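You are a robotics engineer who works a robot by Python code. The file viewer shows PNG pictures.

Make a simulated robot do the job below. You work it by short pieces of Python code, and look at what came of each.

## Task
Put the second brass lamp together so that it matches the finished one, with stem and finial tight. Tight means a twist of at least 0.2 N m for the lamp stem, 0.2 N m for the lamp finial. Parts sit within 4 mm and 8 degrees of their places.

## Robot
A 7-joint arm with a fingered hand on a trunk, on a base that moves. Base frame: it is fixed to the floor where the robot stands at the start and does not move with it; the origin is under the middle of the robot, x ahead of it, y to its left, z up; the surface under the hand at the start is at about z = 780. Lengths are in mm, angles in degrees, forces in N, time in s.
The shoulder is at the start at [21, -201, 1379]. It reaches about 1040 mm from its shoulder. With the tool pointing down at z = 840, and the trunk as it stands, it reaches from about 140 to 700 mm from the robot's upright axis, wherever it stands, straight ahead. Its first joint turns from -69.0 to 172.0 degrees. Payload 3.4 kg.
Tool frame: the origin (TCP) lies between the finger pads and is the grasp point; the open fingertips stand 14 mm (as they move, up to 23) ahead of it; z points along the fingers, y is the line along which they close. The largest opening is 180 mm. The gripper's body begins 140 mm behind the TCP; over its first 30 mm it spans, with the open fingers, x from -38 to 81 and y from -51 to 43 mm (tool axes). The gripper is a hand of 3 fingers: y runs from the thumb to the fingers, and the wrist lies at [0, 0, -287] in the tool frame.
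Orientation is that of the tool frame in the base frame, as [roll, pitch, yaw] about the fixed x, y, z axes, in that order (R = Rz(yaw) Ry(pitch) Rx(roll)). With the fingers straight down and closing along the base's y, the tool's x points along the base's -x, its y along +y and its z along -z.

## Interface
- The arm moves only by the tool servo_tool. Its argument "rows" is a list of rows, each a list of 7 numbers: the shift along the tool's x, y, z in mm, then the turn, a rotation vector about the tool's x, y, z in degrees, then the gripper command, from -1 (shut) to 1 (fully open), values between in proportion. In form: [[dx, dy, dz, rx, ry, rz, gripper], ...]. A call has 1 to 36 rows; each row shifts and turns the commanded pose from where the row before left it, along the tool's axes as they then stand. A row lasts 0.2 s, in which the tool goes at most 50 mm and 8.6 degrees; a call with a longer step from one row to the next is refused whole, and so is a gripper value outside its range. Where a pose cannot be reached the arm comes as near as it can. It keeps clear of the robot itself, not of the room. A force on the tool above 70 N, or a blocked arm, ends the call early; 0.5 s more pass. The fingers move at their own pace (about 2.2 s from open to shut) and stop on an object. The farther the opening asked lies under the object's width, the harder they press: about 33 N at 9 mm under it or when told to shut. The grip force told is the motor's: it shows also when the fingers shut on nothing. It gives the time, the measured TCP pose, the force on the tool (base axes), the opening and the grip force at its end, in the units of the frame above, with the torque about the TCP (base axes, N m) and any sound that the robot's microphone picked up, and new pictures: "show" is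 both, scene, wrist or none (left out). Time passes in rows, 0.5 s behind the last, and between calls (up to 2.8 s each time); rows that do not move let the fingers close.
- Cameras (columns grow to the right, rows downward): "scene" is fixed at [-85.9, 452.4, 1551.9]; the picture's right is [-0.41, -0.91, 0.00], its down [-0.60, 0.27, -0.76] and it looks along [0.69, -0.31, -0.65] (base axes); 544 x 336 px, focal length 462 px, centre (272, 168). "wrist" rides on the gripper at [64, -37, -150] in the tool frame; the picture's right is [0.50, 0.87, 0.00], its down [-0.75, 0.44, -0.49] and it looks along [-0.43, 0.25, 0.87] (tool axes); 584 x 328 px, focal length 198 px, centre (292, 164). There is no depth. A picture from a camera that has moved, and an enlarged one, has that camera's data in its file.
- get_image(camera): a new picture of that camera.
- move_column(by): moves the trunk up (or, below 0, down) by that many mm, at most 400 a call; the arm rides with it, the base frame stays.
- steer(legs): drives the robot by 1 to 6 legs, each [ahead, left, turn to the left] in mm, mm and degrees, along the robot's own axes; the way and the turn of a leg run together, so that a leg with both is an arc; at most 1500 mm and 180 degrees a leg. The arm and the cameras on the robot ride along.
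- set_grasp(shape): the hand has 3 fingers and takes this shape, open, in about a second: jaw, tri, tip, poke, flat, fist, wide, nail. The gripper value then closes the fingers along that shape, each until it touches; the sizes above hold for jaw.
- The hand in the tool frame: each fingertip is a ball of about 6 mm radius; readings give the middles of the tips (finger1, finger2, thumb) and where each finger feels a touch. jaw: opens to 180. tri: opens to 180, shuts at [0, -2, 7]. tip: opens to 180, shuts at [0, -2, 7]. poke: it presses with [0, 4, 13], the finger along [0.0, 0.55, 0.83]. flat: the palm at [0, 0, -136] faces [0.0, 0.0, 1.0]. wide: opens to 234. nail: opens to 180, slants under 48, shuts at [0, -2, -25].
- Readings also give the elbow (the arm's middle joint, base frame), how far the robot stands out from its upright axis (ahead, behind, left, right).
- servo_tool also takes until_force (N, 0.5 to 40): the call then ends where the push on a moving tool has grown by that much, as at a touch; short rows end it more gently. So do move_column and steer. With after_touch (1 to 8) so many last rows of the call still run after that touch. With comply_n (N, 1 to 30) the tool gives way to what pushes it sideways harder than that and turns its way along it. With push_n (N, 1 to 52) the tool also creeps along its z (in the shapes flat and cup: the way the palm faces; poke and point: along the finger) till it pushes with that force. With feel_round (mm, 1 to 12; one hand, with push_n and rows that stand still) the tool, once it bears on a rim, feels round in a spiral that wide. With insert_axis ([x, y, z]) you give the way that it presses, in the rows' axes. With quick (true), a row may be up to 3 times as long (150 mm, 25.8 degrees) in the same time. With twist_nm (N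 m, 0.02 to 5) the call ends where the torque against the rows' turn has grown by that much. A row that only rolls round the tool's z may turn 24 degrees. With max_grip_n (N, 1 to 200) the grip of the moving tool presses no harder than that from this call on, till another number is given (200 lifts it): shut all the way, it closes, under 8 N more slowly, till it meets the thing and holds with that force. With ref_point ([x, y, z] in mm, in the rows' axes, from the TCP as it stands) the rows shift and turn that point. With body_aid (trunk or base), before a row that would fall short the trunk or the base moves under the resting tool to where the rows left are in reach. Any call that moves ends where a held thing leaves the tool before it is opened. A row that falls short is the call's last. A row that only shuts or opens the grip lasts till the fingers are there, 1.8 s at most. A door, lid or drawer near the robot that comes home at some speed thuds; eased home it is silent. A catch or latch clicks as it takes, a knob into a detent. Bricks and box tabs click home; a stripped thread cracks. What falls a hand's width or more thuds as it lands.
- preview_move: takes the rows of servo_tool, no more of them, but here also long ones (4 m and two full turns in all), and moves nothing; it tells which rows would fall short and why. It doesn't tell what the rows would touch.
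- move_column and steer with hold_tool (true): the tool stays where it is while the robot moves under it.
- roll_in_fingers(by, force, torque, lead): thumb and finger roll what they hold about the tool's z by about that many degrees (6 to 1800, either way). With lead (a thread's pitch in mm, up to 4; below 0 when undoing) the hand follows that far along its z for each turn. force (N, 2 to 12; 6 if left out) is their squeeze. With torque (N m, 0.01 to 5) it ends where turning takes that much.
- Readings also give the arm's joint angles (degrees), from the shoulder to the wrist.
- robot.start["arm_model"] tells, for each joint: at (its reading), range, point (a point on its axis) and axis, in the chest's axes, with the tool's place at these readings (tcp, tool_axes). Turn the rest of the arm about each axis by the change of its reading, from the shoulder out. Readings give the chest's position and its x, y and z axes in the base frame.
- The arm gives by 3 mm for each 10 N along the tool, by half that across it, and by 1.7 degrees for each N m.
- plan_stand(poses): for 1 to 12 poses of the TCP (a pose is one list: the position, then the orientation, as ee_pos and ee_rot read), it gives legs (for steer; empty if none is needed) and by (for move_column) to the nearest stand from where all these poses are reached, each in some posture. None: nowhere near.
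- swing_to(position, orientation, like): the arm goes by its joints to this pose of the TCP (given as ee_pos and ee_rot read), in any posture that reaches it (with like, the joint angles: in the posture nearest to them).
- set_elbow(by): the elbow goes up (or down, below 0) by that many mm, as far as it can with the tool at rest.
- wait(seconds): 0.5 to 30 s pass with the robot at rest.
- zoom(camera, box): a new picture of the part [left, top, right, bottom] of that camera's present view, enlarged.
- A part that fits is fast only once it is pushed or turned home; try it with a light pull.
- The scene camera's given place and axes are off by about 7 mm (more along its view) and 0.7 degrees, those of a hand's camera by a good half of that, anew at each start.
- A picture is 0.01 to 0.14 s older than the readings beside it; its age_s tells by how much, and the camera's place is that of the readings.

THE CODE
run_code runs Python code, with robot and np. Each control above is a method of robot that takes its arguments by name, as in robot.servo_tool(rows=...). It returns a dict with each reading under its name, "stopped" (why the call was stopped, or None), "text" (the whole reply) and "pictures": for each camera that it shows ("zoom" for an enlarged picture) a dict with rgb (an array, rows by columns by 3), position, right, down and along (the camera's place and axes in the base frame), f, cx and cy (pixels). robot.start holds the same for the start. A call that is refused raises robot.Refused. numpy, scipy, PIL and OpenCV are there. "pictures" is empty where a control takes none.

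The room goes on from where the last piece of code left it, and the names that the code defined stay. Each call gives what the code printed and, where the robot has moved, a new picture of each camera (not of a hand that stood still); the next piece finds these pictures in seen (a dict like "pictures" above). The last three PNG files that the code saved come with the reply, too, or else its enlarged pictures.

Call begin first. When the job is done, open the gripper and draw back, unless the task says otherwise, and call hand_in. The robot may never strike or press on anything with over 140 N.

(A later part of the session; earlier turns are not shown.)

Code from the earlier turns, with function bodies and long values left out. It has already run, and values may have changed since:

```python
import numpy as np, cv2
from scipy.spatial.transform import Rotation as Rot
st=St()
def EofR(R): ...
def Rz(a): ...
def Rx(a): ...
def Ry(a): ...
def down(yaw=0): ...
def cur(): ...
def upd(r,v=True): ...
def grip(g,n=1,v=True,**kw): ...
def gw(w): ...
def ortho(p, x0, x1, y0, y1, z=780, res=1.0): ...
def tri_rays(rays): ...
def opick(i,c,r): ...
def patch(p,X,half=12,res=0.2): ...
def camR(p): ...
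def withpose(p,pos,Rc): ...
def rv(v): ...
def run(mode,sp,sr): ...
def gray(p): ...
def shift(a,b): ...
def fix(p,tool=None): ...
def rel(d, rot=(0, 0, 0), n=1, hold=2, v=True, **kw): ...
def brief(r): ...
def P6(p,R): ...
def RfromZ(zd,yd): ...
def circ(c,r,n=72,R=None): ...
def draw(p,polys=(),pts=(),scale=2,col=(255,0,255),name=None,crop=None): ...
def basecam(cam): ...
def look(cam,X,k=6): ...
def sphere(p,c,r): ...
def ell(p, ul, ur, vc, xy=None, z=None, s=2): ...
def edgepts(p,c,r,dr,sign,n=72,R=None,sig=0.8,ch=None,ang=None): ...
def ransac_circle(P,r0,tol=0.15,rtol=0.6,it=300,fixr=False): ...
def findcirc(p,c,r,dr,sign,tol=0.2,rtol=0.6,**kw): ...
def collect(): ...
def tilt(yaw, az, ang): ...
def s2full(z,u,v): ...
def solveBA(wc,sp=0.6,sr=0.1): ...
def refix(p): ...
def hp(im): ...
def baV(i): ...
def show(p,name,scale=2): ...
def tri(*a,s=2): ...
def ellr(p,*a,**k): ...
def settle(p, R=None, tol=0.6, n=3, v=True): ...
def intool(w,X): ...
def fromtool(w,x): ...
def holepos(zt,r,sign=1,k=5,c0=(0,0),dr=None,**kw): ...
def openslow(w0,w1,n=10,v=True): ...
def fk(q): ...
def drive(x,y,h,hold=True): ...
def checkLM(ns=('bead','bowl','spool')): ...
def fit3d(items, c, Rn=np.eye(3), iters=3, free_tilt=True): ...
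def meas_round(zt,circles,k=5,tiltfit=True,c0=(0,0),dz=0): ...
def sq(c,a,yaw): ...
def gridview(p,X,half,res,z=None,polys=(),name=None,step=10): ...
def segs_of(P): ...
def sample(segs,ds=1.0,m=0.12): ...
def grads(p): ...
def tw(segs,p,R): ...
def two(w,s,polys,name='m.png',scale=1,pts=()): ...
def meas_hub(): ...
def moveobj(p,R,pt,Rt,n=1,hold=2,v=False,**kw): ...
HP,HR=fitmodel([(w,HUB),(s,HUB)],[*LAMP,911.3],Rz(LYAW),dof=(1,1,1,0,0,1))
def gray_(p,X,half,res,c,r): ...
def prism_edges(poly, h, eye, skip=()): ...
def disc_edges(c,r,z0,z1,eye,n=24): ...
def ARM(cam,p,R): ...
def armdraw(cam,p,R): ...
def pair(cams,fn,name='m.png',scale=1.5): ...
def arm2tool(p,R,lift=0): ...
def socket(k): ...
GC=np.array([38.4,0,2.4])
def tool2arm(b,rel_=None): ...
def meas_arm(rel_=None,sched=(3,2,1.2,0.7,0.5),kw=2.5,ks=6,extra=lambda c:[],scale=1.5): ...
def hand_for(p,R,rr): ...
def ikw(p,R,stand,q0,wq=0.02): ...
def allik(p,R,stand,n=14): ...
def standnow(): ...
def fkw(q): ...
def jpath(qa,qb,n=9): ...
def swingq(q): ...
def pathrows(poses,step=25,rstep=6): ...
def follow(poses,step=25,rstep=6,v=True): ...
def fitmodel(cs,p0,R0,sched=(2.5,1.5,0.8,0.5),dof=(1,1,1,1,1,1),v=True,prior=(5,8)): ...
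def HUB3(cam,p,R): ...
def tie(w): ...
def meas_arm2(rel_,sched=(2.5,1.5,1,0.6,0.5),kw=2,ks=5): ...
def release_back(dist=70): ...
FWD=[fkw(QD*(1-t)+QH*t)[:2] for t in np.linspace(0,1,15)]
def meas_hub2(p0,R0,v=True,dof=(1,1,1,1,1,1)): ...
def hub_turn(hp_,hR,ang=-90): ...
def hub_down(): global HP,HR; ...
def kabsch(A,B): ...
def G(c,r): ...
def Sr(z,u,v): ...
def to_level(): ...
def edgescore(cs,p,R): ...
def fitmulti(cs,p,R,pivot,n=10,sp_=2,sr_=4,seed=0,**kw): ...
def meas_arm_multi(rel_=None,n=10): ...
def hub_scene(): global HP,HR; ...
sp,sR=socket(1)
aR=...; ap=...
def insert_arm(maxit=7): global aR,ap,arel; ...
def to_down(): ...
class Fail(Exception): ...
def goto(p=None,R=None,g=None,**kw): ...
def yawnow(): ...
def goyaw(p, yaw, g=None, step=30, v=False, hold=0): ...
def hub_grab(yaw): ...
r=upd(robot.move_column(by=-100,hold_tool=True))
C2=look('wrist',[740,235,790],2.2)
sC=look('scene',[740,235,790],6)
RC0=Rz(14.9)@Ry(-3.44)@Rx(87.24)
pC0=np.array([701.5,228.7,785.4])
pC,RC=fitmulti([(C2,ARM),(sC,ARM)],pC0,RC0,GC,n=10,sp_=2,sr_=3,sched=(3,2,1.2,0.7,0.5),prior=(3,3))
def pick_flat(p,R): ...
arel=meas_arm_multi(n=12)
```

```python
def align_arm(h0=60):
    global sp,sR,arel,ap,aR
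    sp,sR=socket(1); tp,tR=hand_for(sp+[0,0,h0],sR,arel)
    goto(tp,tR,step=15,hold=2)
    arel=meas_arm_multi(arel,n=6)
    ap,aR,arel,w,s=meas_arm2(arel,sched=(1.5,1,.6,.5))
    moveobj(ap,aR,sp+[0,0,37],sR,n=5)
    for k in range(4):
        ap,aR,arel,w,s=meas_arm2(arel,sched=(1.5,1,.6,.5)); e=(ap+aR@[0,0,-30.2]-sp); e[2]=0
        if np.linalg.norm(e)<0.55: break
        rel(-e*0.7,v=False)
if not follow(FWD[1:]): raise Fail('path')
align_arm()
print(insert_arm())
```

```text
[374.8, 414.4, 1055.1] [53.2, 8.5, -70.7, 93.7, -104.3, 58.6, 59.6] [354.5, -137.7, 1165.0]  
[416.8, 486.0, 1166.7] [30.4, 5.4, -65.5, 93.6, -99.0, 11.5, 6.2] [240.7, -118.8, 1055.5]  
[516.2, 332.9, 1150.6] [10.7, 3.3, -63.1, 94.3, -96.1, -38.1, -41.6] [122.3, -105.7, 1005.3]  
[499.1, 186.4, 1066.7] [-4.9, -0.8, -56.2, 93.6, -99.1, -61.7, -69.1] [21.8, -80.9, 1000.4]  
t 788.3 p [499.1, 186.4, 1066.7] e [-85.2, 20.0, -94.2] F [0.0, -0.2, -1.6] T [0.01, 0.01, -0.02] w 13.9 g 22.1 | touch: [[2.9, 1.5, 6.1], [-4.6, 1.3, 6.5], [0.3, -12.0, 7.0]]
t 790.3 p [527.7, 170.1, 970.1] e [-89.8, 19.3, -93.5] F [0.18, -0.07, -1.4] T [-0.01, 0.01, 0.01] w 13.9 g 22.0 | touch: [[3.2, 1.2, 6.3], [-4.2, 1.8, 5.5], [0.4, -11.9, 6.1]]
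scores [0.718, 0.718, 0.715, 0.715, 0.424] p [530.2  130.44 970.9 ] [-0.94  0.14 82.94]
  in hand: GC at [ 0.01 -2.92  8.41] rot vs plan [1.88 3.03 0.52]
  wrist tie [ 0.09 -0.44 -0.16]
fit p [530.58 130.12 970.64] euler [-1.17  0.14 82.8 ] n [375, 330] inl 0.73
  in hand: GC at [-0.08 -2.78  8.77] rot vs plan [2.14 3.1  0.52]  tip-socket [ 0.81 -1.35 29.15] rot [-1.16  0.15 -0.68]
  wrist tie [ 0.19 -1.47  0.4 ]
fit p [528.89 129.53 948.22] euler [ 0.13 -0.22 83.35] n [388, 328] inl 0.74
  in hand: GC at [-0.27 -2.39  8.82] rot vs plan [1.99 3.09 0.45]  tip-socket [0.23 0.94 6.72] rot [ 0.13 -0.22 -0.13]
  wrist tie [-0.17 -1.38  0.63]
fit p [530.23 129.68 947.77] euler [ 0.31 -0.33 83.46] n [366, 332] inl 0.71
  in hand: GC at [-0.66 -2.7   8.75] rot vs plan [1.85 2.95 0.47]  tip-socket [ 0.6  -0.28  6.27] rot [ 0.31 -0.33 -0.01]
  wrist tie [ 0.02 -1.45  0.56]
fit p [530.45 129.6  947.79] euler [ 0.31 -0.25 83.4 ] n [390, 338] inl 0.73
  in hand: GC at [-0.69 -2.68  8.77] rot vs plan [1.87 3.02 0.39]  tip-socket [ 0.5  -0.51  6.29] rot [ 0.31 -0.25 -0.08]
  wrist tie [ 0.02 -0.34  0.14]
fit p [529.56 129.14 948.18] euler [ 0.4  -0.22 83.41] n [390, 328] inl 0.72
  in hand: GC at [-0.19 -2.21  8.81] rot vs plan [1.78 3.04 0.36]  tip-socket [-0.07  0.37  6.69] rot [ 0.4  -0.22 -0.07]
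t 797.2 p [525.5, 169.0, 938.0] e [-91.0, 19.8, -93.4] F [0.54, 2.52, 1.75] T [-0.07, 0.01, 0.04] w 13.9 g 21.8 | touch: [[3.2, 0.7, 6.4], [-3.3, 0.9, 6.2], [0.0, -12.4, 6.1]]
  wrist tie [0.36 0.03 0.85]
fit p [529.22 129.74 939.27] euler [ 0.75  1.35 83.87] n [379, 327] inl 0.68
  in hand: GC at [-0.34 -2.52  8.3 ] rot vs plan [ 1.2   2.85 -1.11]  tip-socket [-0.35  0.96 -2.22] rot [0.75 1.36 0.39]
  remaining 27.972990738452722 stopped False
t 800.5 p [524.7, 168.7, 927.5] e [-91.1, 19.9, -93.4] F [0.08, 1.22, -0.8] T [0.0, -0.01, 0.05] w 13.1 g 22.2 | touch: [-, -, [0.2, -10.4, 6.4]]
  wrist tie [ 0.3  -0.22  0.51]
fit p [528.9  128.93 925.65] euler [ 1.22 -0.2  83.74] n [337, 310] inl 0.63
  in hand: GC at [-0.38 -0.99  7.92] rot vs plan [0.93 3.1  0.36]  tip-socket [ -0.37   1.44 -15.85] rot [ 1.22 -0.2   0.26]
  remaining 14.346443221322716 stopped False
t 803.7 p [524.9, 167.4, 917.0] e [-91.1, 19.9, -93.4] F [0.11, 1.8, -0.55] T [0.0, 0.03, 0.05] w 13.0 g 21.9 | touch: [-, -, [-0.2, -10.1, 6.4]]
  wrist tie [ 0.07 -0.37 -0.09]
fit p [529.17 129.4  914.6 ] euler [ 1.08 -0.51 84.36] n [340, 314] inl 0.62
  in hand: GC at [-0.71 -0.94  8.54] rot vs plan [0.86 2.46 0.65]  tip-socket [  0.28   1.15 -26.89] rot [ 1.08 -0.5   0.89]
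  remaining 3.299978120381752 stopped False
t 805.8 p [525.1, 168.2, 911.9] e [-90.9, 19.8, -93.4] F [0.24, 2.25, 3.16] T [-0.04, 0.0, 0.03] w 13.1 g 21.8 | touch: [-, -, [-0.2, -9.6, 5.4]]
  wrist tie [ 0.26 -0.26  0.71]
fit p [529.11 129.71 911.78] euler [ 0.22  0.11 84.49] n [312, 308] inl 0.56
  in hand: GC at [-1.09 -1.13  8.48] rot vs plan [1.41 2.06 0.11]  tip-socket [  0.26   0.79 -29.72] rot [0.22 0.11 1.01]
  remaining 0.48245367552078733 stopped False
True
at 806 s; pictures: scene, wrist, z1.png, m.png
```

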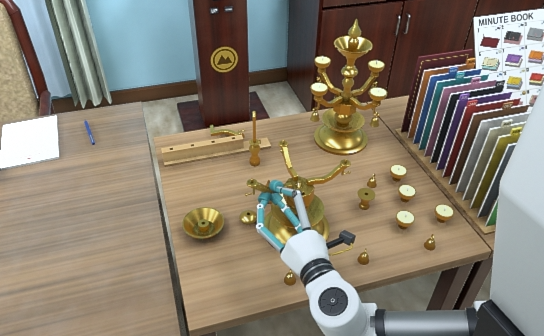

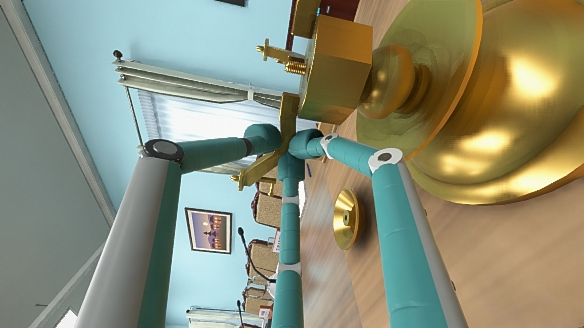

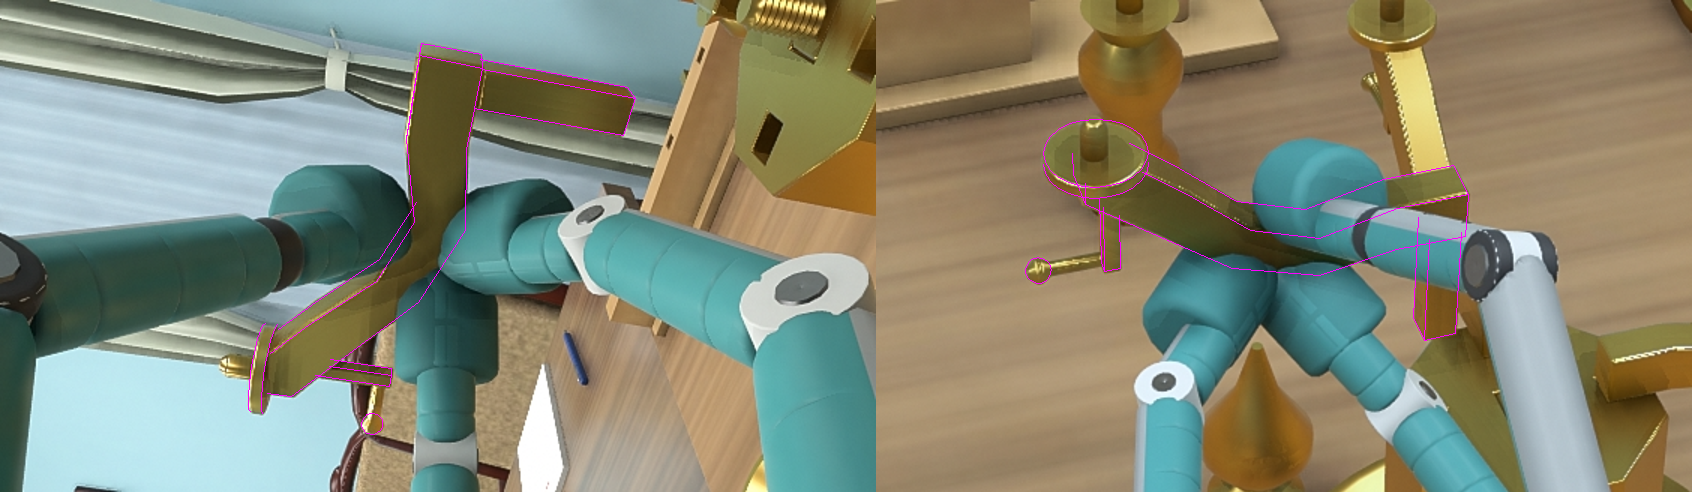

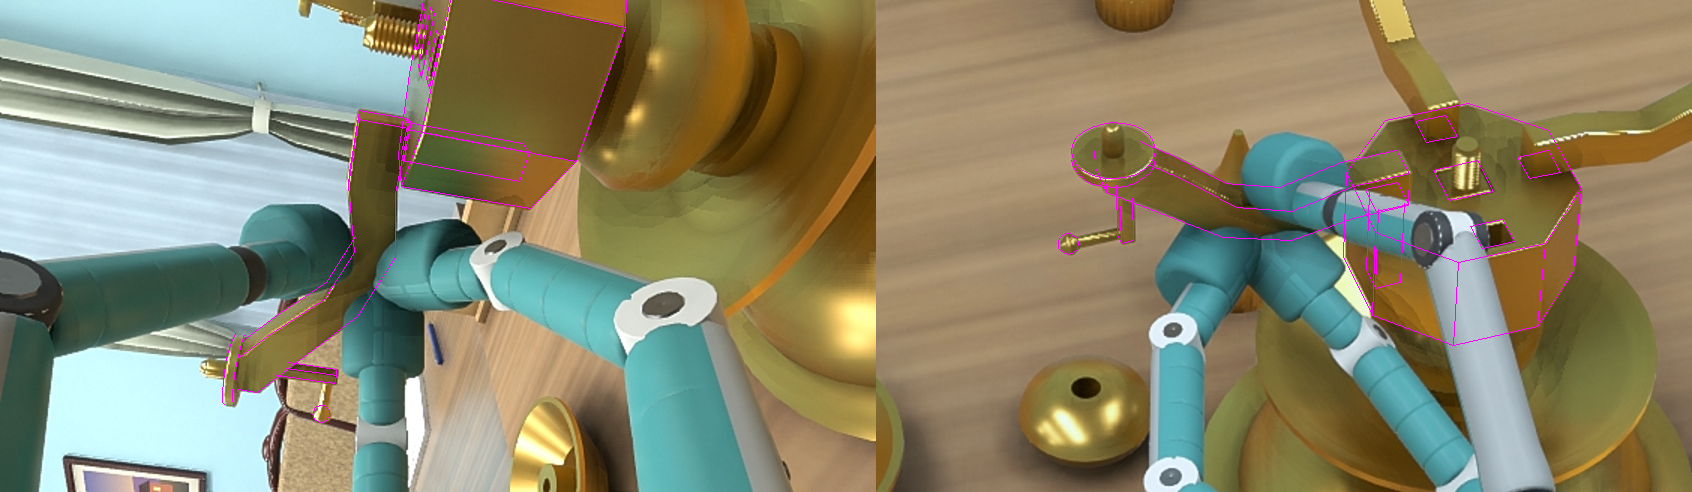

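```python
to_down()
hub_grab(263)
r=rel([0,0,37],n=14,hold=0,until_force=18); r=rel([0,0,0],hold=3)
hp_,hR,w=meas_hub2(HP+[0,0,36],HR)
```

```text
t 808.8 p [525.2, 167.3, 912.3] e [-91.0, 19.9, -93.5] F [-0.02, 0.71, 0.45] T [0.01, -0.02, 0.01] w 25.8 g 0.1 | 
t 810.4 p [504.9, 168.4, 912.9] e [-91.0, 19.9, -93.5] F [0.7, -0.5, -0.5] T [0.01, -0.02, 0.0] w 26.8 g 0.1 | 
t 812.1 p [454.7, 170.8, 913.5] e [-91.1, 19.9, -93.5] F [-0.52, -0.17, 0.18] T [0.03, -0.02, -0.01] w 26.8 g 0.0 | 
t 826.7 p [447.4, 194.7, 1057.2] e [-179.3, -0.5, -117.2] F [-0.4, 0.3, -0.2] T [0.01, -0.01, -0.02] w 26.8 g 0.1 | 
[124.3, -4.3, -138.6, 95.3, -47.2, 46.3, 93.1] [365.7, -61.2, 1581.0]
[83.5, 11.2, -87.6, 92.1, -97.0, 92.1, 107.8] [418.7, -156.4, 1342.2]
tcp [527.05 106.5  936.68] err [ 0.15  0.55 -1.68]
fit p [525.93 107.19 912.7 ] euler [ 0.    0.   -6.28] n [471, 413] inl 0.6
t 845.1 p [527.3, 107.0, 907.5] e [180.0, 0.2, 82.8] F [-0.8, 0.1, 0.3] T [0.0, -0.01, -0.03] w 73.9 g 0.0 | 
tcp [527.61 107.43 910.31] err [-0.41 -0.38 -1.31]
t 849.1 p [527.3, 107.1, 908.1] e [-179.9, -0.1, 83.1] F [-1.14, 0.79, 0.01] T [0.03, -0.1, 0.03] w 56.6 g 32.8 | touch: [[26.1, 16.1, 6.6], [-25.8, 15.7, 6.9], [-0.3, -30.9, 6.6]]
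t 852.4 p [527.8, 106.0, 946.6] e [-179.7, 0.1, 83.1] F [-0.2, -0.4, -10.3] T [0.03, 0.07, -0.01] w 56.9 g 32.5 | touch: [[26.0, 15.0, 7.2], [-25.6, 15.2, 7.5], [0.7, -32.5, 5.7]]
t 853.2 p [528.0, 105.9, 946.5] e [-179.5, 0.1, 83.0] F [0.22, -0.06, -10.69] T [0.0, 0.06, -0.02] w 57.0 g 33.5 | touch: [[26.5, 15.2, 7.1], [-24.8, 15.0, 6.8], [-0.4, -31.6, 5.3]]
fit p [526.09 106.41 947.76] euler [ 0.15  1.82 -6.28] n [407, 407] inl 0.68
at 853 s; pictures: scene, wrist, m.png
```

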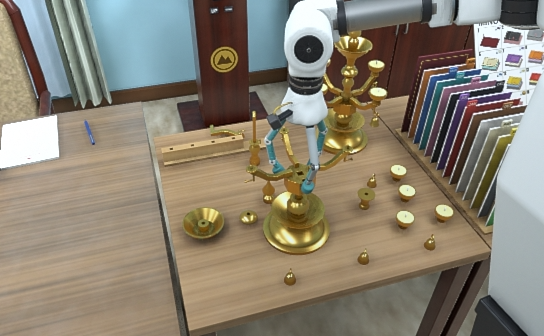

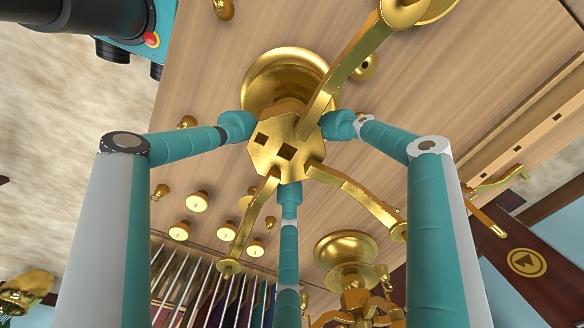

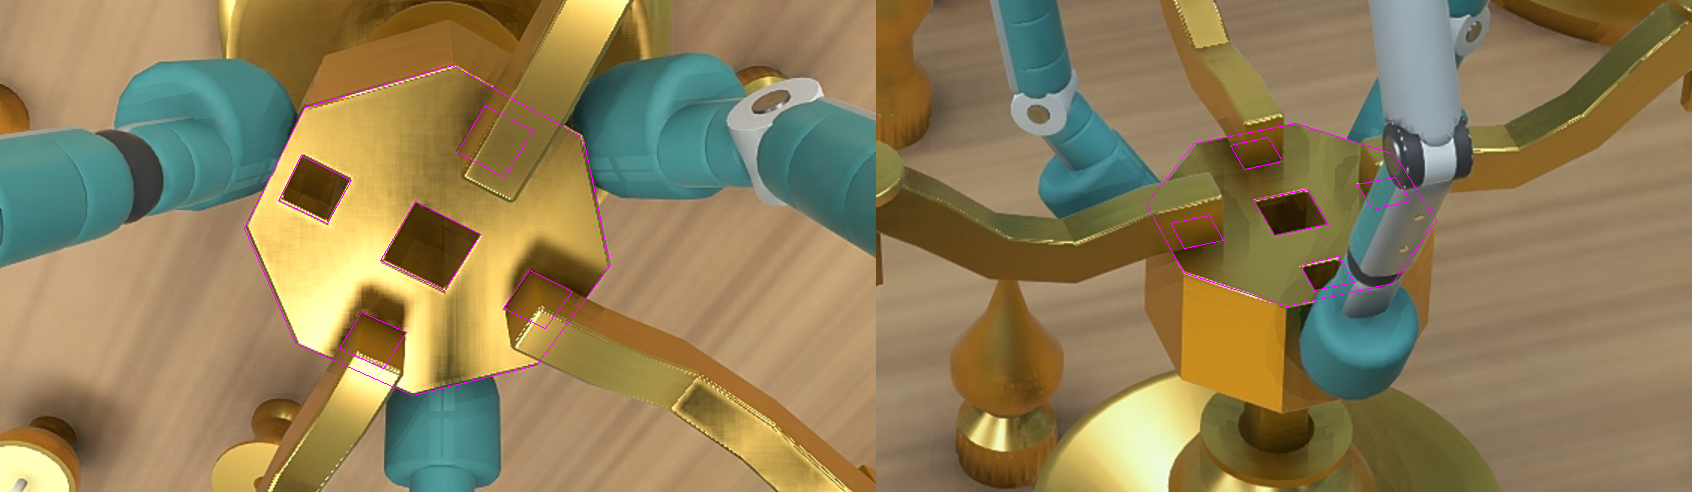

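```python
hp_,hR=hub_turn(hp_,hR)
if cur()[0][2]<938 and st.last['mean force'][2]<-7: print(hub_down())
```

```text
t 859.6 p [526.7, 106.0, 947.0] e [178.1, 0.1, -8.0] F [-0.8, -1.5, -10.3] T [0.01, 0.02, -0.04] w 58.1 g 33.1 | touch: [[25.5, 13.4, 7.3], [-26.1, 13.0, 7.1], [0.5, -33.4, 6.5]]
fit p [527.5 109.4 948.8] euler [-1.17  0.24 -7.68] n [414, 419] inl 0.7
[-0.78 -0.88] [ 1.13 -0.39  0.48]
fit p [526.38 109.39 949.68] euler [-0.65  0.39 -7.33] n [416, 428] inl 0.7
[ 0.38 -1.16] [ 0.59 -0.47  0.13]
fit p [527.1  108.21 948.6 ] euler [-0.33 -0.55 -7.66] n [417, 423] inl 0.71
[-0.88 -0.09] [0.4  0.51 0.46]
fit p [526.12 109.06 949.4 ] euler [ 0.4  -0.21 -6.01] n [436, 410] inl 0.66
[ 0.24 -1.37] [-0.38  0.26 -1.19]
fit p [527.03 106.6  948.92] euler [ 0.08 -0.12 -7.94] n [415, 419] inl 0.71
t 865.5 p [525.5, 103.8, 935.6] e [179.4, 0.3, -8.1] F [-0.4, -2.5, -9.9] T [-0.01, -0.01, -0.02] w 58.2 g 33.0 | touch: [[26.4, 12.2, 5.5], [-26.9, 11.5, 6.8], [0.1, -34.0, 6.2]]
t 866.4 p [525.5, 103.8, 935.5] e [179.4, 0.3, -8.1] F [-0.09, -1.98, -10.19] T [-0.03, 0.0, -0.02] w 58.4 g 33.4 | touch: [[26.4, 12.2, 6.2], [-27.0, 11.0, 6.6], [-0.1, -34.1, 5.7]]
t 870.3 p [526.0, 101.1, 910.3] e [179.5, 0.4, -8.0] F [-1.2, 0.9, -7.2] T [0.03, -0.01, 0.01] w 58.9 g 32.8 | touch: [[26.7, 11.5, 6.1], [-26.0, 11.3, 5.6], [0.2, -35.6, 6.0]]
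t 871.2 p [525.5, 101.0, 910.1] e [179.5, 0.3, -8.1] F [0.68, -0.07, -5.38] T [0.06, 0.01, 0.04] w 59.1 g 32.8 | touch: [[27.2, 11.8, 5.8], [-25.4, 10.9, 5.9], [0.2, -34.7, 6.3]]
t 873.6 p [525.6, 101.1, 910.5] e [179.4, 0.3, -8.1] F [0.19, -0.21, -2.39] T [-0.02, 0.01, -0.02] w 73.6 g 0.0 | 
t 875.3 p [526.0, 103.5, 986.6] e [179.5, 0.3, -8.1] F [0.29, -0.12, -0.08] T [-0.03, 0.0, -0.01] w 73.6 g 0.0 | 
fit p [526.33 106.85 912.19] euler [ 0.    0.   -6.77] n [465, 533] inl 0.62
True
at 875 s; pictures: scene, wrist, m.png
```

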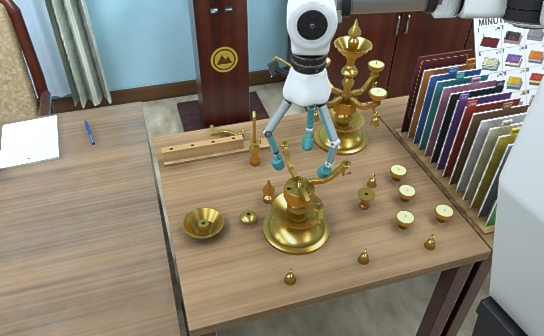

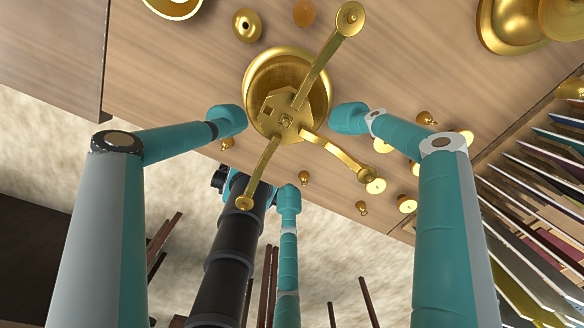

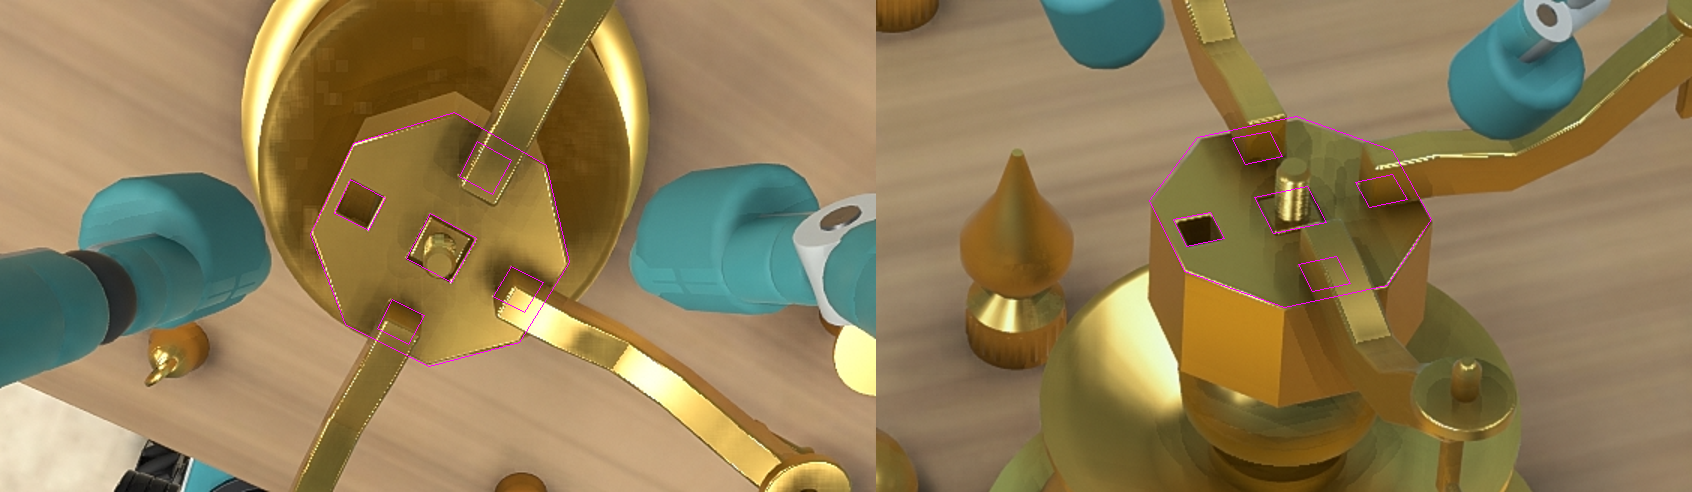

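```python
goyaw([540,200,1040],200,g=gw(90))
drive(30,90,35); drive(190,90,35)
goto([800,230,1030],down(225),v=False); print(st.last['elbow'],st.last['joint angles'])
goto([925,140,1000],down(241),v=False); print(st.last['elbow'],st.last['joint angles'])
goto([935,110,890],down(241),hold=2); print(st.last['elbow'],st.last['joint angles'])
A1_=look('wrist',[935,130,790],2.2); sA=look('scene',[935,130,790],6)
RA0=Rz(-99)@Ry(-3.3)@Rx(87.1); pA0=np.array([946,166,785.5])
pA,RA_=fitmulti([(A1_,ARM),(sA,ARM)],pA0,RA0,GC,n=14,sp_=2.5,sr_=3,sched=(4,3,2,1.2,0.7,0.5),prior=(3,3)); pair([A1_,sA],lambda c:armdraw(c,pA,RA_),name='z1.png')
```

```text
t 883.1 p [540.2, 200.0, 1038.3] e [179.7, 0.1, 20.0] F [-1.1, 0.4, -0.2] T [0.02, 0.0, 0.02] w 90.0 g 0.1 | 
[30.4, 90.3, 35.1] [80.4, 52.9, -85.4, 103.0, -96.7, 88.7, -25.1] [535.2, -152.7, 1342.2] [580.0, 283.0, 269.0, 570.0]
t 887.2 p [538.6, 198.5, 1040.6] e [179.6, 0.0, 19.9] F [-0.1, -0.1, 0.8] T [-0.02, 0.01, -0.01] w 90.0 g 0.1 | 
[190.7, 90.7, 34.9] [78.1, 46.4, -85.6, 124.2, -99.3, 91.7, 2.3] [701.1, -114.3, 1327.0] [459.0, 283.0, 271.0, 533.0]
[702.3, -112.0, 1341.8] [81.3, 46.3, -85.5, 80.9, -96.0, 87.5, -65.6]
[697.0, -134.4, 1333.4] [78.8, 49.8, -84.4, 61.1, -95.0, 83.6, -104.8]
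t 892.7 p [935.9, 110.7, 891.0] e [179.8, 0.1, 61.3] F [0.53, -0.26, -0.14] T [0.0, 0.0, 0.0] w 90.0 g 0.0 | 
[688.0, -129.5, 1288.3] [69.5, 48.0, -84.9, 52.7, -95.3, 73.3, -111.5]
scores [0.907, 0.907, 0.907, 0.9, 0.9] p [947.13 163.94 784.01] [  90.77   -5.05 -105.88]
at 893 s; pictures: scene, wrist, z1.png
```

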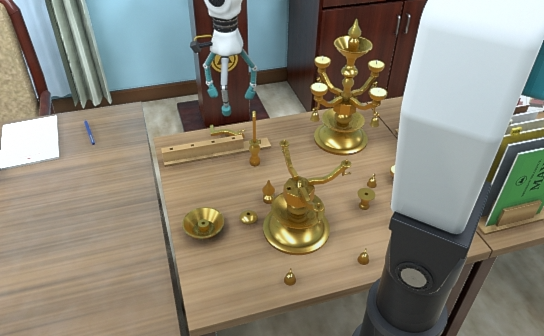

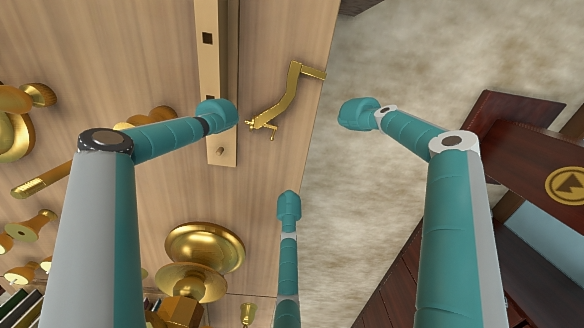

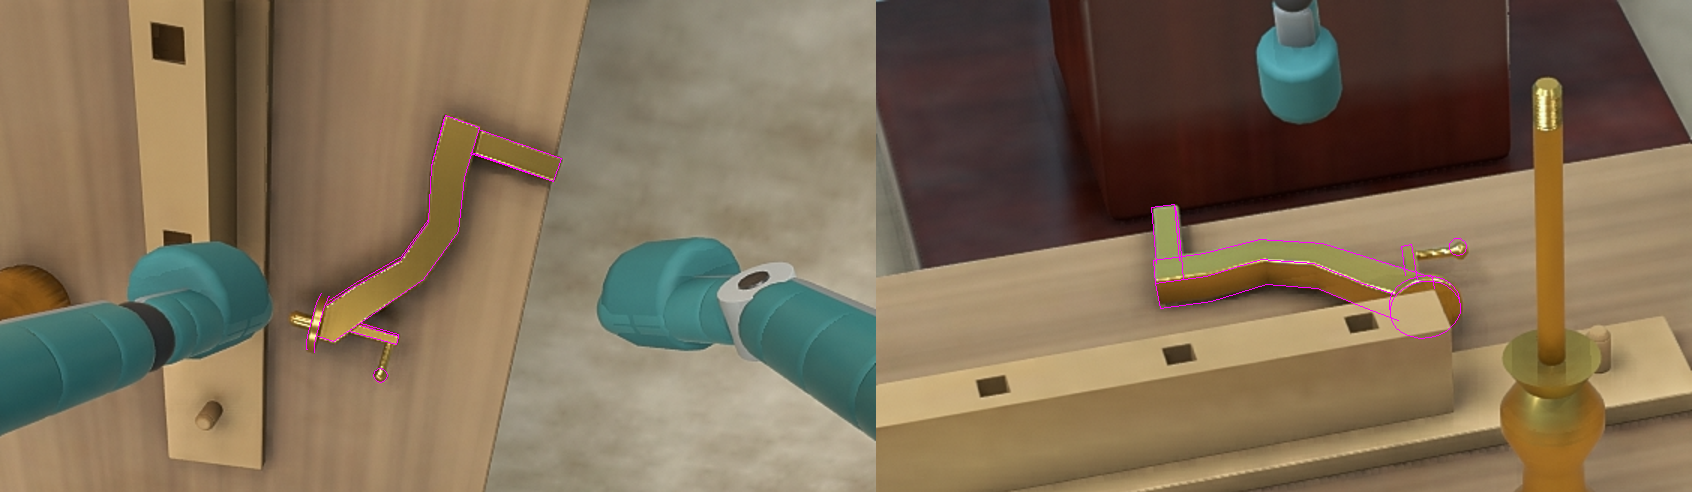

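```python
r=upd(robot.set_elbow(by=40)); print(r['elbow'])
pick_flat(pA,RA_)
```

```text
t 893.9 p [935.6, 110.9, 890.5] e [179.7, 0.1, 61.3] F [0.7, -0.4, -0.2] T [0.02, 0.02, -0.01] w 90.0 g 0.0 | 
[699.9, -122.2, 1326.8]
[80.1, 44.9, -108.5, 50.9, -79.2, 65.7, -104.1] [700.3, -106.5, 1323.8]
tcp [936.17 129.21 820.87] err [ 0.31 -0.1   0.17]
[71.3, 34.9, -106.7, 31.3, -74.6, 67.0, -114.2] [690.0, -44.5, 1267.7]
fit p [947.17 164.67 785.5 ] euler [  87.1   -3.3 -106.1] n [482] inl 0.72
t 901.5 p [934.1, 127.0, 801.0] e [-178.4, 4.1, 54.2] F [-0.7, -0.2, -0.6] T [0.02, 0.01, 0.0] w 31.2 g 0.0 | 
tcp [935.94 128.17 800.84] err [-1.41  0.16 -0.68]
t 908.2 p [936.8, 127.9, 795.4] e [-178.6, 4.3, 54.3] F [1.1, 0.0, 1.2] T [-0.03, -0.03, -0.02] w 22.0 g 0.0 | touch: [[16.1, 5.5, 14.5], -, -] stopped in row 7: the force on the tool changed by as much as was asked; the commanded pose now lies on the row's line, as far along as the tool got
t 909.1 p [936.3, 127.4, 795.9] e [-178.7, 4.2, 54.0] F [0.37, -0.08, 1.81] T [0.08, -0.07, 0.01] w 21.4 g 0.1 | touch: [[16.8, 5.9, 15.2], -, -]
[935.78 127.61 795.67] [934.27 128.16 796.17]
t 911.4 p [936.2, 127.0, 794.5] e [-178.6, 4.3, 54.0] F [-0.06, 0.03, 0.92] T [0.02, 0.01, 0.02] w 12.8 g 21.9 | touch: [[2.6, 1.4, 5.7], [-3.1, 1.7, 6.3], [0.2, -9.3, 5.3]]
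[[4.3, 5.5, 5.2], [-3.9, 4.7, 4.2], [0.4, -13.4, 7.6]]
t 913.5 p [935.9, 128.2, 815.3] e [-178.1, 4.4, 54.1] F [0.13, 0.24, -1.45] T [0.0, 0.0, 0.0] w 12.7 g 21.5 | touch: [[2.3, 4.3, 5.3], [-1.6, 4.4, 5.2], [1.0, -9.5, 5.5]]
[[3.4, 6.3, 4.6], [-4.7, 6.2, 5.1], [0.2, -12.4, 6.0]]
t 915.8 p [934.1, 127.5, 946.5] e [-178.1, 4.3, 54.2] F [-0.01, -0.38, -1.24] T [0.01, -0.01, -0.06] w 12.7 g 21.8 | touch: [[1.9, 4.1, 4.9], [-1.9, 4.6, 5.3], [0.0, -8.5, 5.9]]
at 916 s; pictures: scene, wrist, z2.png
```

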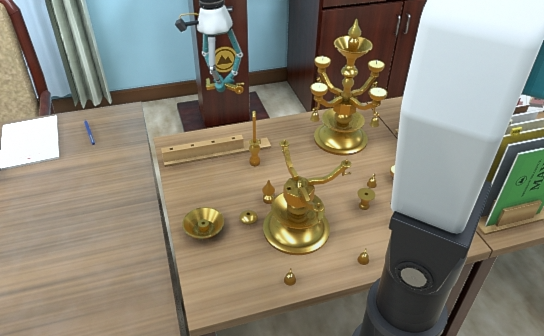

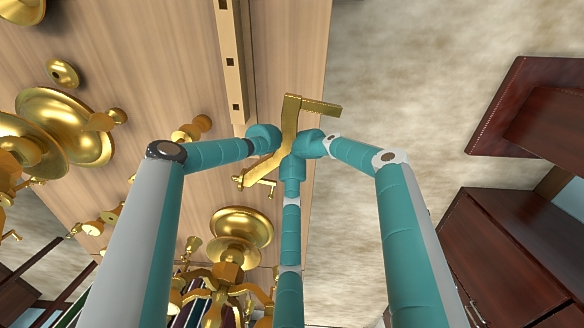

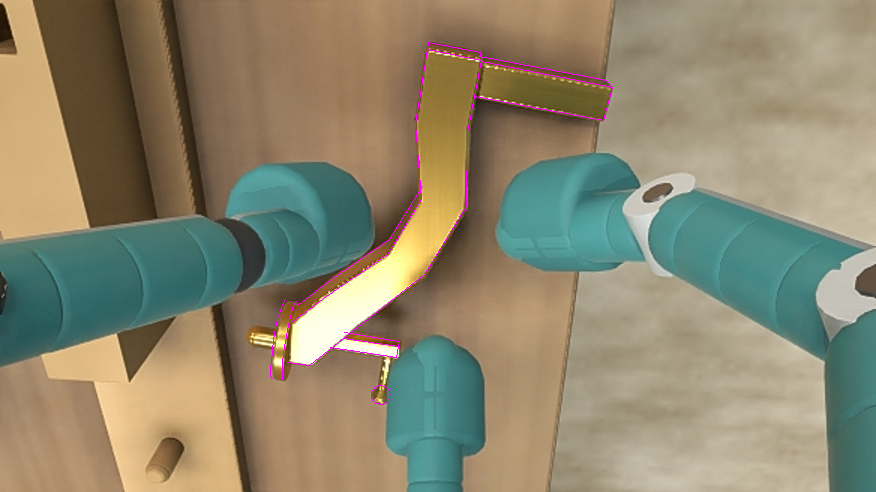

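```python
goto([920,150,1030],down(234),step=15,v=False)
goyaw([700,260,1040],100,step=25); print(st.last['joint angles'],st.last['elbow'])
to_level()
arel=meas_arm_multi(n=12)
hub_scene()
if not follow(FWD[1:]): raise Fail('path')
sp,sR=socket(1); tp,tR=hand_for(sp+[0,0,75],sR,arel); goto(tp,tR,step=10,hold=2)
show(look('scene',[450,130,960],3),'z2.png');
```

```text
[92.3, 43.1, -102.6, 95.3, -89.8, 78.6, 76.7] [705.0, -90.4, 1399.3]
t 931.9 p [500.4, 198.9, 1040.4] e [-179.8, 0.0, -117.1] F [-0.4, 0.3, -1.7] T [0.01, 0.01, -0.02] w 12.9 g 22.6 | touch: [-, -, [-0.1, -9.3, 6.1]]
[31.2, 92.5, 34.7] [90.9, 51.8, -100.5, 108.4, -93.0, 80.7, 118.8] [536.0, -148.4, 1392.8] [556.0, 284.0, 269.0, 566.0]
t 938.0 p [499.9, 199.1, 1040.6] e [-179.9, 0.1, -117.2] F [-0.1, 0.4, -1.1] T [0.01, 0.0, -0.01] w 12.9 g 22.0 | touch: [-, -, [-0.1, -9.5, 6.1]]
[12.1, 86.9, -0.2] [86.8, 9.3, -96.4, 80.6, -92.4, 82.7, 99.1] [418.7, -145.3, 1379.4] [597.0, 288.0, 268.0, 303.0]
[71.6, 10.3, -75.6, 91.5, -108.7, 101.5, 104.5] [399.9, -151.3, 1287.5]
would fall short: row 10, 11, 12, 13, 14 (row 10: the arm would meet the robot's body; short by 43.0 mm and 13.0 degrees; another posture of the arm reaches the last pose; with body_aid the robot looks for a place from which the rows are in reach)
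scores [0.698, 0.697, 0.697, 0.695, 0.624] p [ 439.86  155.93 1052.9 ] [93.93  1.91 82.01]
  in hand: GC at [-0.15  0.01  4.82] rot vs plan [-3.45  2.73  0.54]
fit p [527.09 106.18 911.3 ] euler [ 0.    0.   -7.23] n [536] inl 0.71
[375.5, 412.0, 1053.6] [50.6, 7.9, -68.6, 92.3, -105.7, 60.1, 57.2] [336.4, -134.5, 1157.7]  
[418.7, 485.6, 1165.5] [27.8, 4.0, -62.6, 92.7, -97.6, 13.9, 2.2] [224.7, -111.6, 1049.7]  
[517.3, 333.3, 1151.1] [13.6, 4.2, -65.7, 93.1, -94.1, -41.1, -40.6] [134.2, -111.5, 1013.6]  
[499.3, 186.5, 1065.7] [-3.2, -0.3, -57.6, 93.0, -97.3, -63.4, -69.4] [27.9, -83.6, 999.3]  
t 953.1 p [499.3, 186.5, 1065.7] e [-85.4, 19.9, -94.3] F [1.1, -0.5, -0.7] T [0.02, 0.01, -0.01] w 13.1 g 22.0 | touch: [-, -, [0.0, -9.3, 5.5]]
t 955.3 p [528.6, 167.2, 989.0] e [-85.4, 19.6, -94.5] F [0.48, -0.14, -1.43] T [-0.02, 0.0, 0.01] w 13.1 g 22.6 | touch: [-, -, [0.0, -9.5, 5.5]]
at 955 s; pictures: scene, wrist, z1.png, z2.png
```

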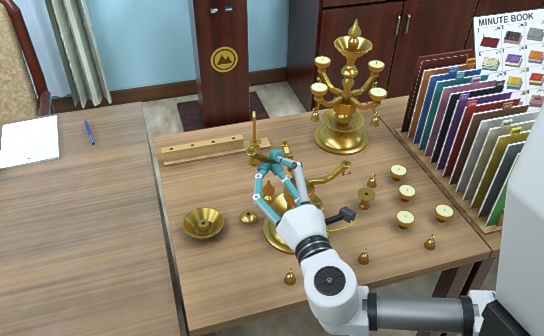

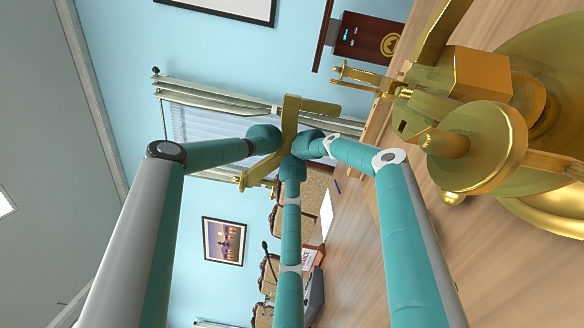

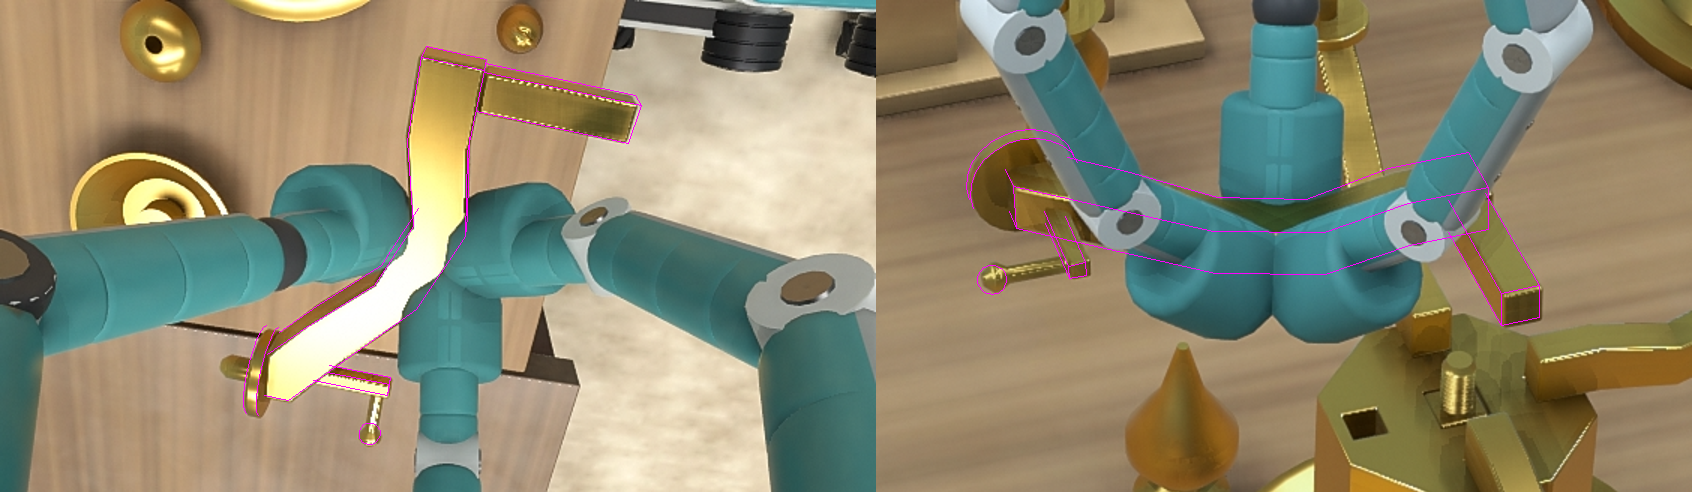

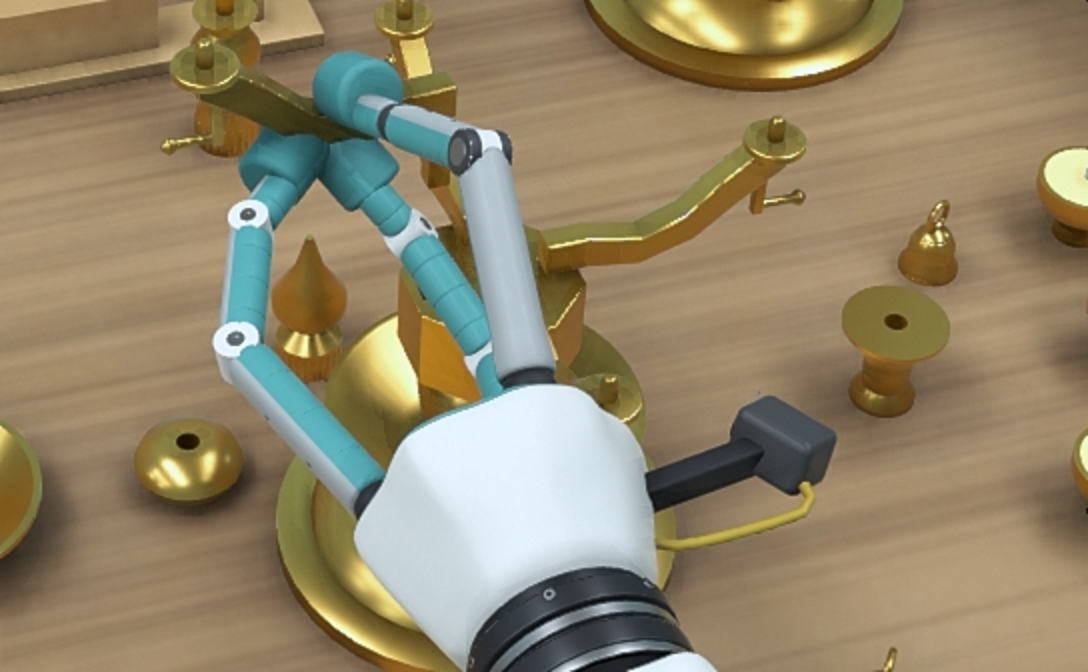

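```python
arel=meas_arm_multi(arel,n=8)
ap,aR,arel,w,s=meas_arm2(arel,sched=(1.5,1,.6,.5))
moveobj(ap,aR,sp+[0,0,66],sR,n=3)
ap,aR,arel,w,s=meas_arm2(arel,sched=(1.5,1,.6,.5))
r=moveobj(ap,aR,sp+[0,0,37],sR,n=12,until_force=2.5,v=True)
def meas_arm3(rel_):
    b=basecam('wrist'); p,R=tool2arm(b,rel_); w=look('wrist',p+R@[26,0,-14],2); s=look('scene',p+R@[30,0,-10],5)
    p1,R1=fitmodel([(s,ARM)],p,R,dof=(1,1,0,0,0,0),sched=(2,1,.6,.5),prior=(1,1)); pair([w,s],lambda c:armdraw(c,p1,R1)+tw(HUB3(c,HP,HR),HP,HR))
    print('  odo tip',sR.T@(p+R@[0,0,-30.2]-sp),'scene tip',sR.T@(p1+R1@[0,0,-30.2]-sp),'rot',Rot.from_matrix(sR.T@R).as_rotvec(degrees=True)); return p1,R1
ap,aR=meas_arm3(arel)
```

```text
scores [0.606, 0.605, 0.603, 0.601, 0.56] p [532.7  127.82 987.83] [-0.38  0.73 83.86]
  in hand: GC at [0.44 0.2  8.21] rot vs plan [-3.7  1.4 -0.4]
  wrist tie [ 0.63 -1.44  0.98]
fit p [532.33 127.86 988.52] euler [-0.31  0.66 84.34] n [355, 321] inl 0.7
  in hand: GC at [-0.79  0.78  6.73] rot vs plan [-3.92  0.97 -0.3 ]  tip-socket [-0.58 -2.65 47.02] rot [-0.32  0.66  1.58]
  wrist tie [ 0.36 -0.66  1.1 ]
fit p [530.67 128.64 976.96] euler [ 0.41  0.46 82.77] n [360, 317] inl 0.69
  in hand: GC at [-0.77  0.41  6.71] rot vs plan [-3.87  1.29 -0.3 ]  tip-socket [ 0.1  -0.51 35.46] rot [0.41 0.46 0.01]
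t 959.7 p [528.3, 167.3, 950.2] e [-85.7, 20.6, -95.8] F [0.0, -0.18, -1.68] T [0.02, -0.03, -0.01] w 13.1 g 21.9 | touch: [-, -, [0.1, -9.4, 5.6]]
fit p [530.75 128.17 947.6 ] euler [ 0.05 -0.35 82.84] n [320] inl 0.71
  odo tip [1.   0.24 6.1 ] scene tip [ 0.06 -0.83  6.1 ] rot [ 0.05 -0.35  0.07]
at 960 s; pictures: scene, wrist, z1.png, m.png
```

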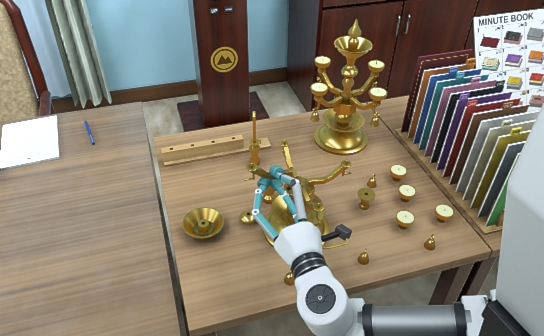

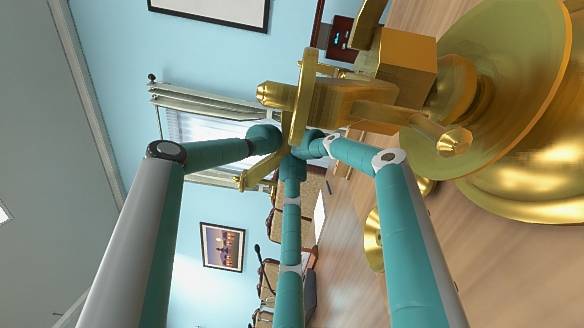

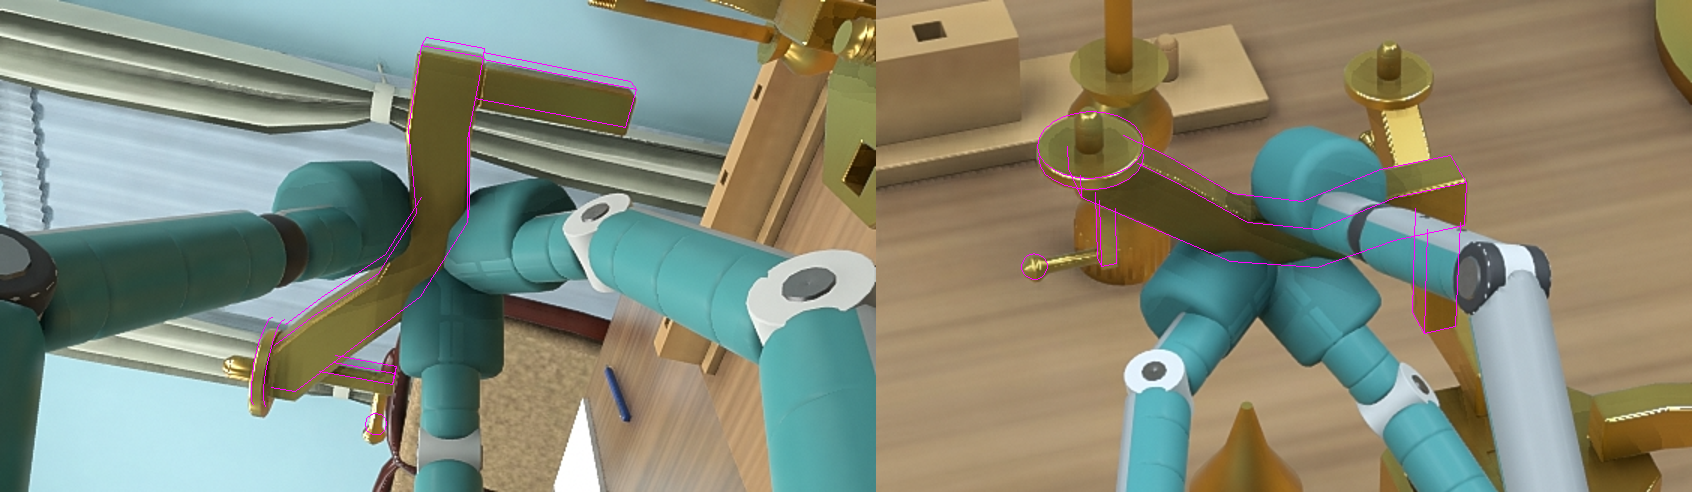

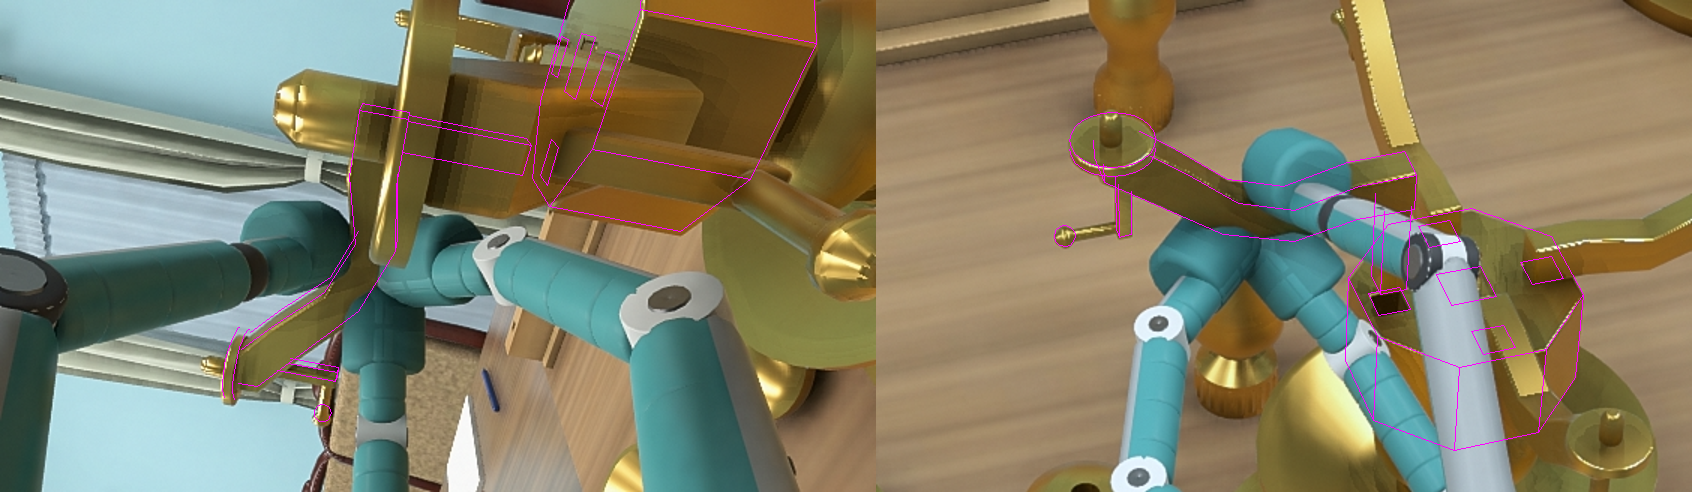

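```python
for k in range(5):
    rem=ap[2]-sp[2]; d=min(rem+1.5,11)
    r=rel([0,0,-d],n=int(np.ceil(d/1.1)),hold=0,until_force=3.5,v=False); stopped=bool(r['stopped']); r=rel([0,0,0],hold=3)
    ap,aR=meas_arm3(arel); rem=ap[2]-sp[2]; print('remaining',rem,stopped)
    if stopped or rem<1.2: break
```

```text
t 963.4 p [528.4, 167.9, 940.1] e [-85.3, 20.4, -95.8] F [0.06, 0.14, -1.23] T [-0.01, 0.04, 0.02] w 13.1 g 22.0 | touch: [-, -, [0.3, -9.0, 5.3]]
fit p [530.39 128.46 936.95] euler [-0.33 -0.16 82.7 ] n [304] inl 0.6
  odo tip [ 1.33  0.51 -4.55] scene tip [ 0.21 -0.64 -4.55] rot [-0.33 -0.16 -0.07]
remaining 25.64793930741314 False
t 966.7 p [528.7, 166.9, 928.3] e [-85.3, 20.4, -95.7] F [-0.07, 1.11, -0.93] T [0.02, -0.01, -0.02] w 13.1 g 21.8 | touch: [-, -, [0.4, -9.4, 6.4]]
fit p [531.47 127.6  926.25] euler [-0.33 -0.16 82.8 ] n [286] inl 0.65
  odo tip [  0.51  -0.22 -15.25] scene tip [ -0.51  -1.83 -15.25] rot [-0.33 -0.16  0.03]
remaining 14.947939307413094 False
t 970.0 p [528.0, 167.4, 917.9] e [-85.3, 20.4, -95.7] F [0.25, 2.02, -0.42] T [-0.02, 0.01, 0.02] w 13.1 g 21.7 | touch: [-, -, [0.5, -8.7, 5.8]]
fit p [530.19 128.08 916.05] euler [-0.33 -0.16 82.8 ] n [308] inl 0.66
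  odo tip [  1.09   0.   -25.45] scene tip [ -0.2   -0.49 -25.45] rot [-0.33 -0.16  0.03]
remaining 4.7479393074130485 False
t 972.4 p [528.4, 167.5, 913.1] e [-85.1, 20.5, -95.7] F [0.3, 2.45, 2.87] T [-0.02, 0.03, 0.0] w 13.5 g 22.5 | touch: [-, -, [0.2, -9.0, 5.5]]
fit p [530.84 128.28 910.46] euler [-0.51 -0.26 82.73] n [312] inl 0.61
  odo tip [  0.42   0.07 -31.04] scene tip [  0.14  -1.2  -31.04] rot [-0.51 -0.26 -0.04]
remaining -0.8396642299786663 False
at 972 s; pictures: scene, wrist, m.png
```

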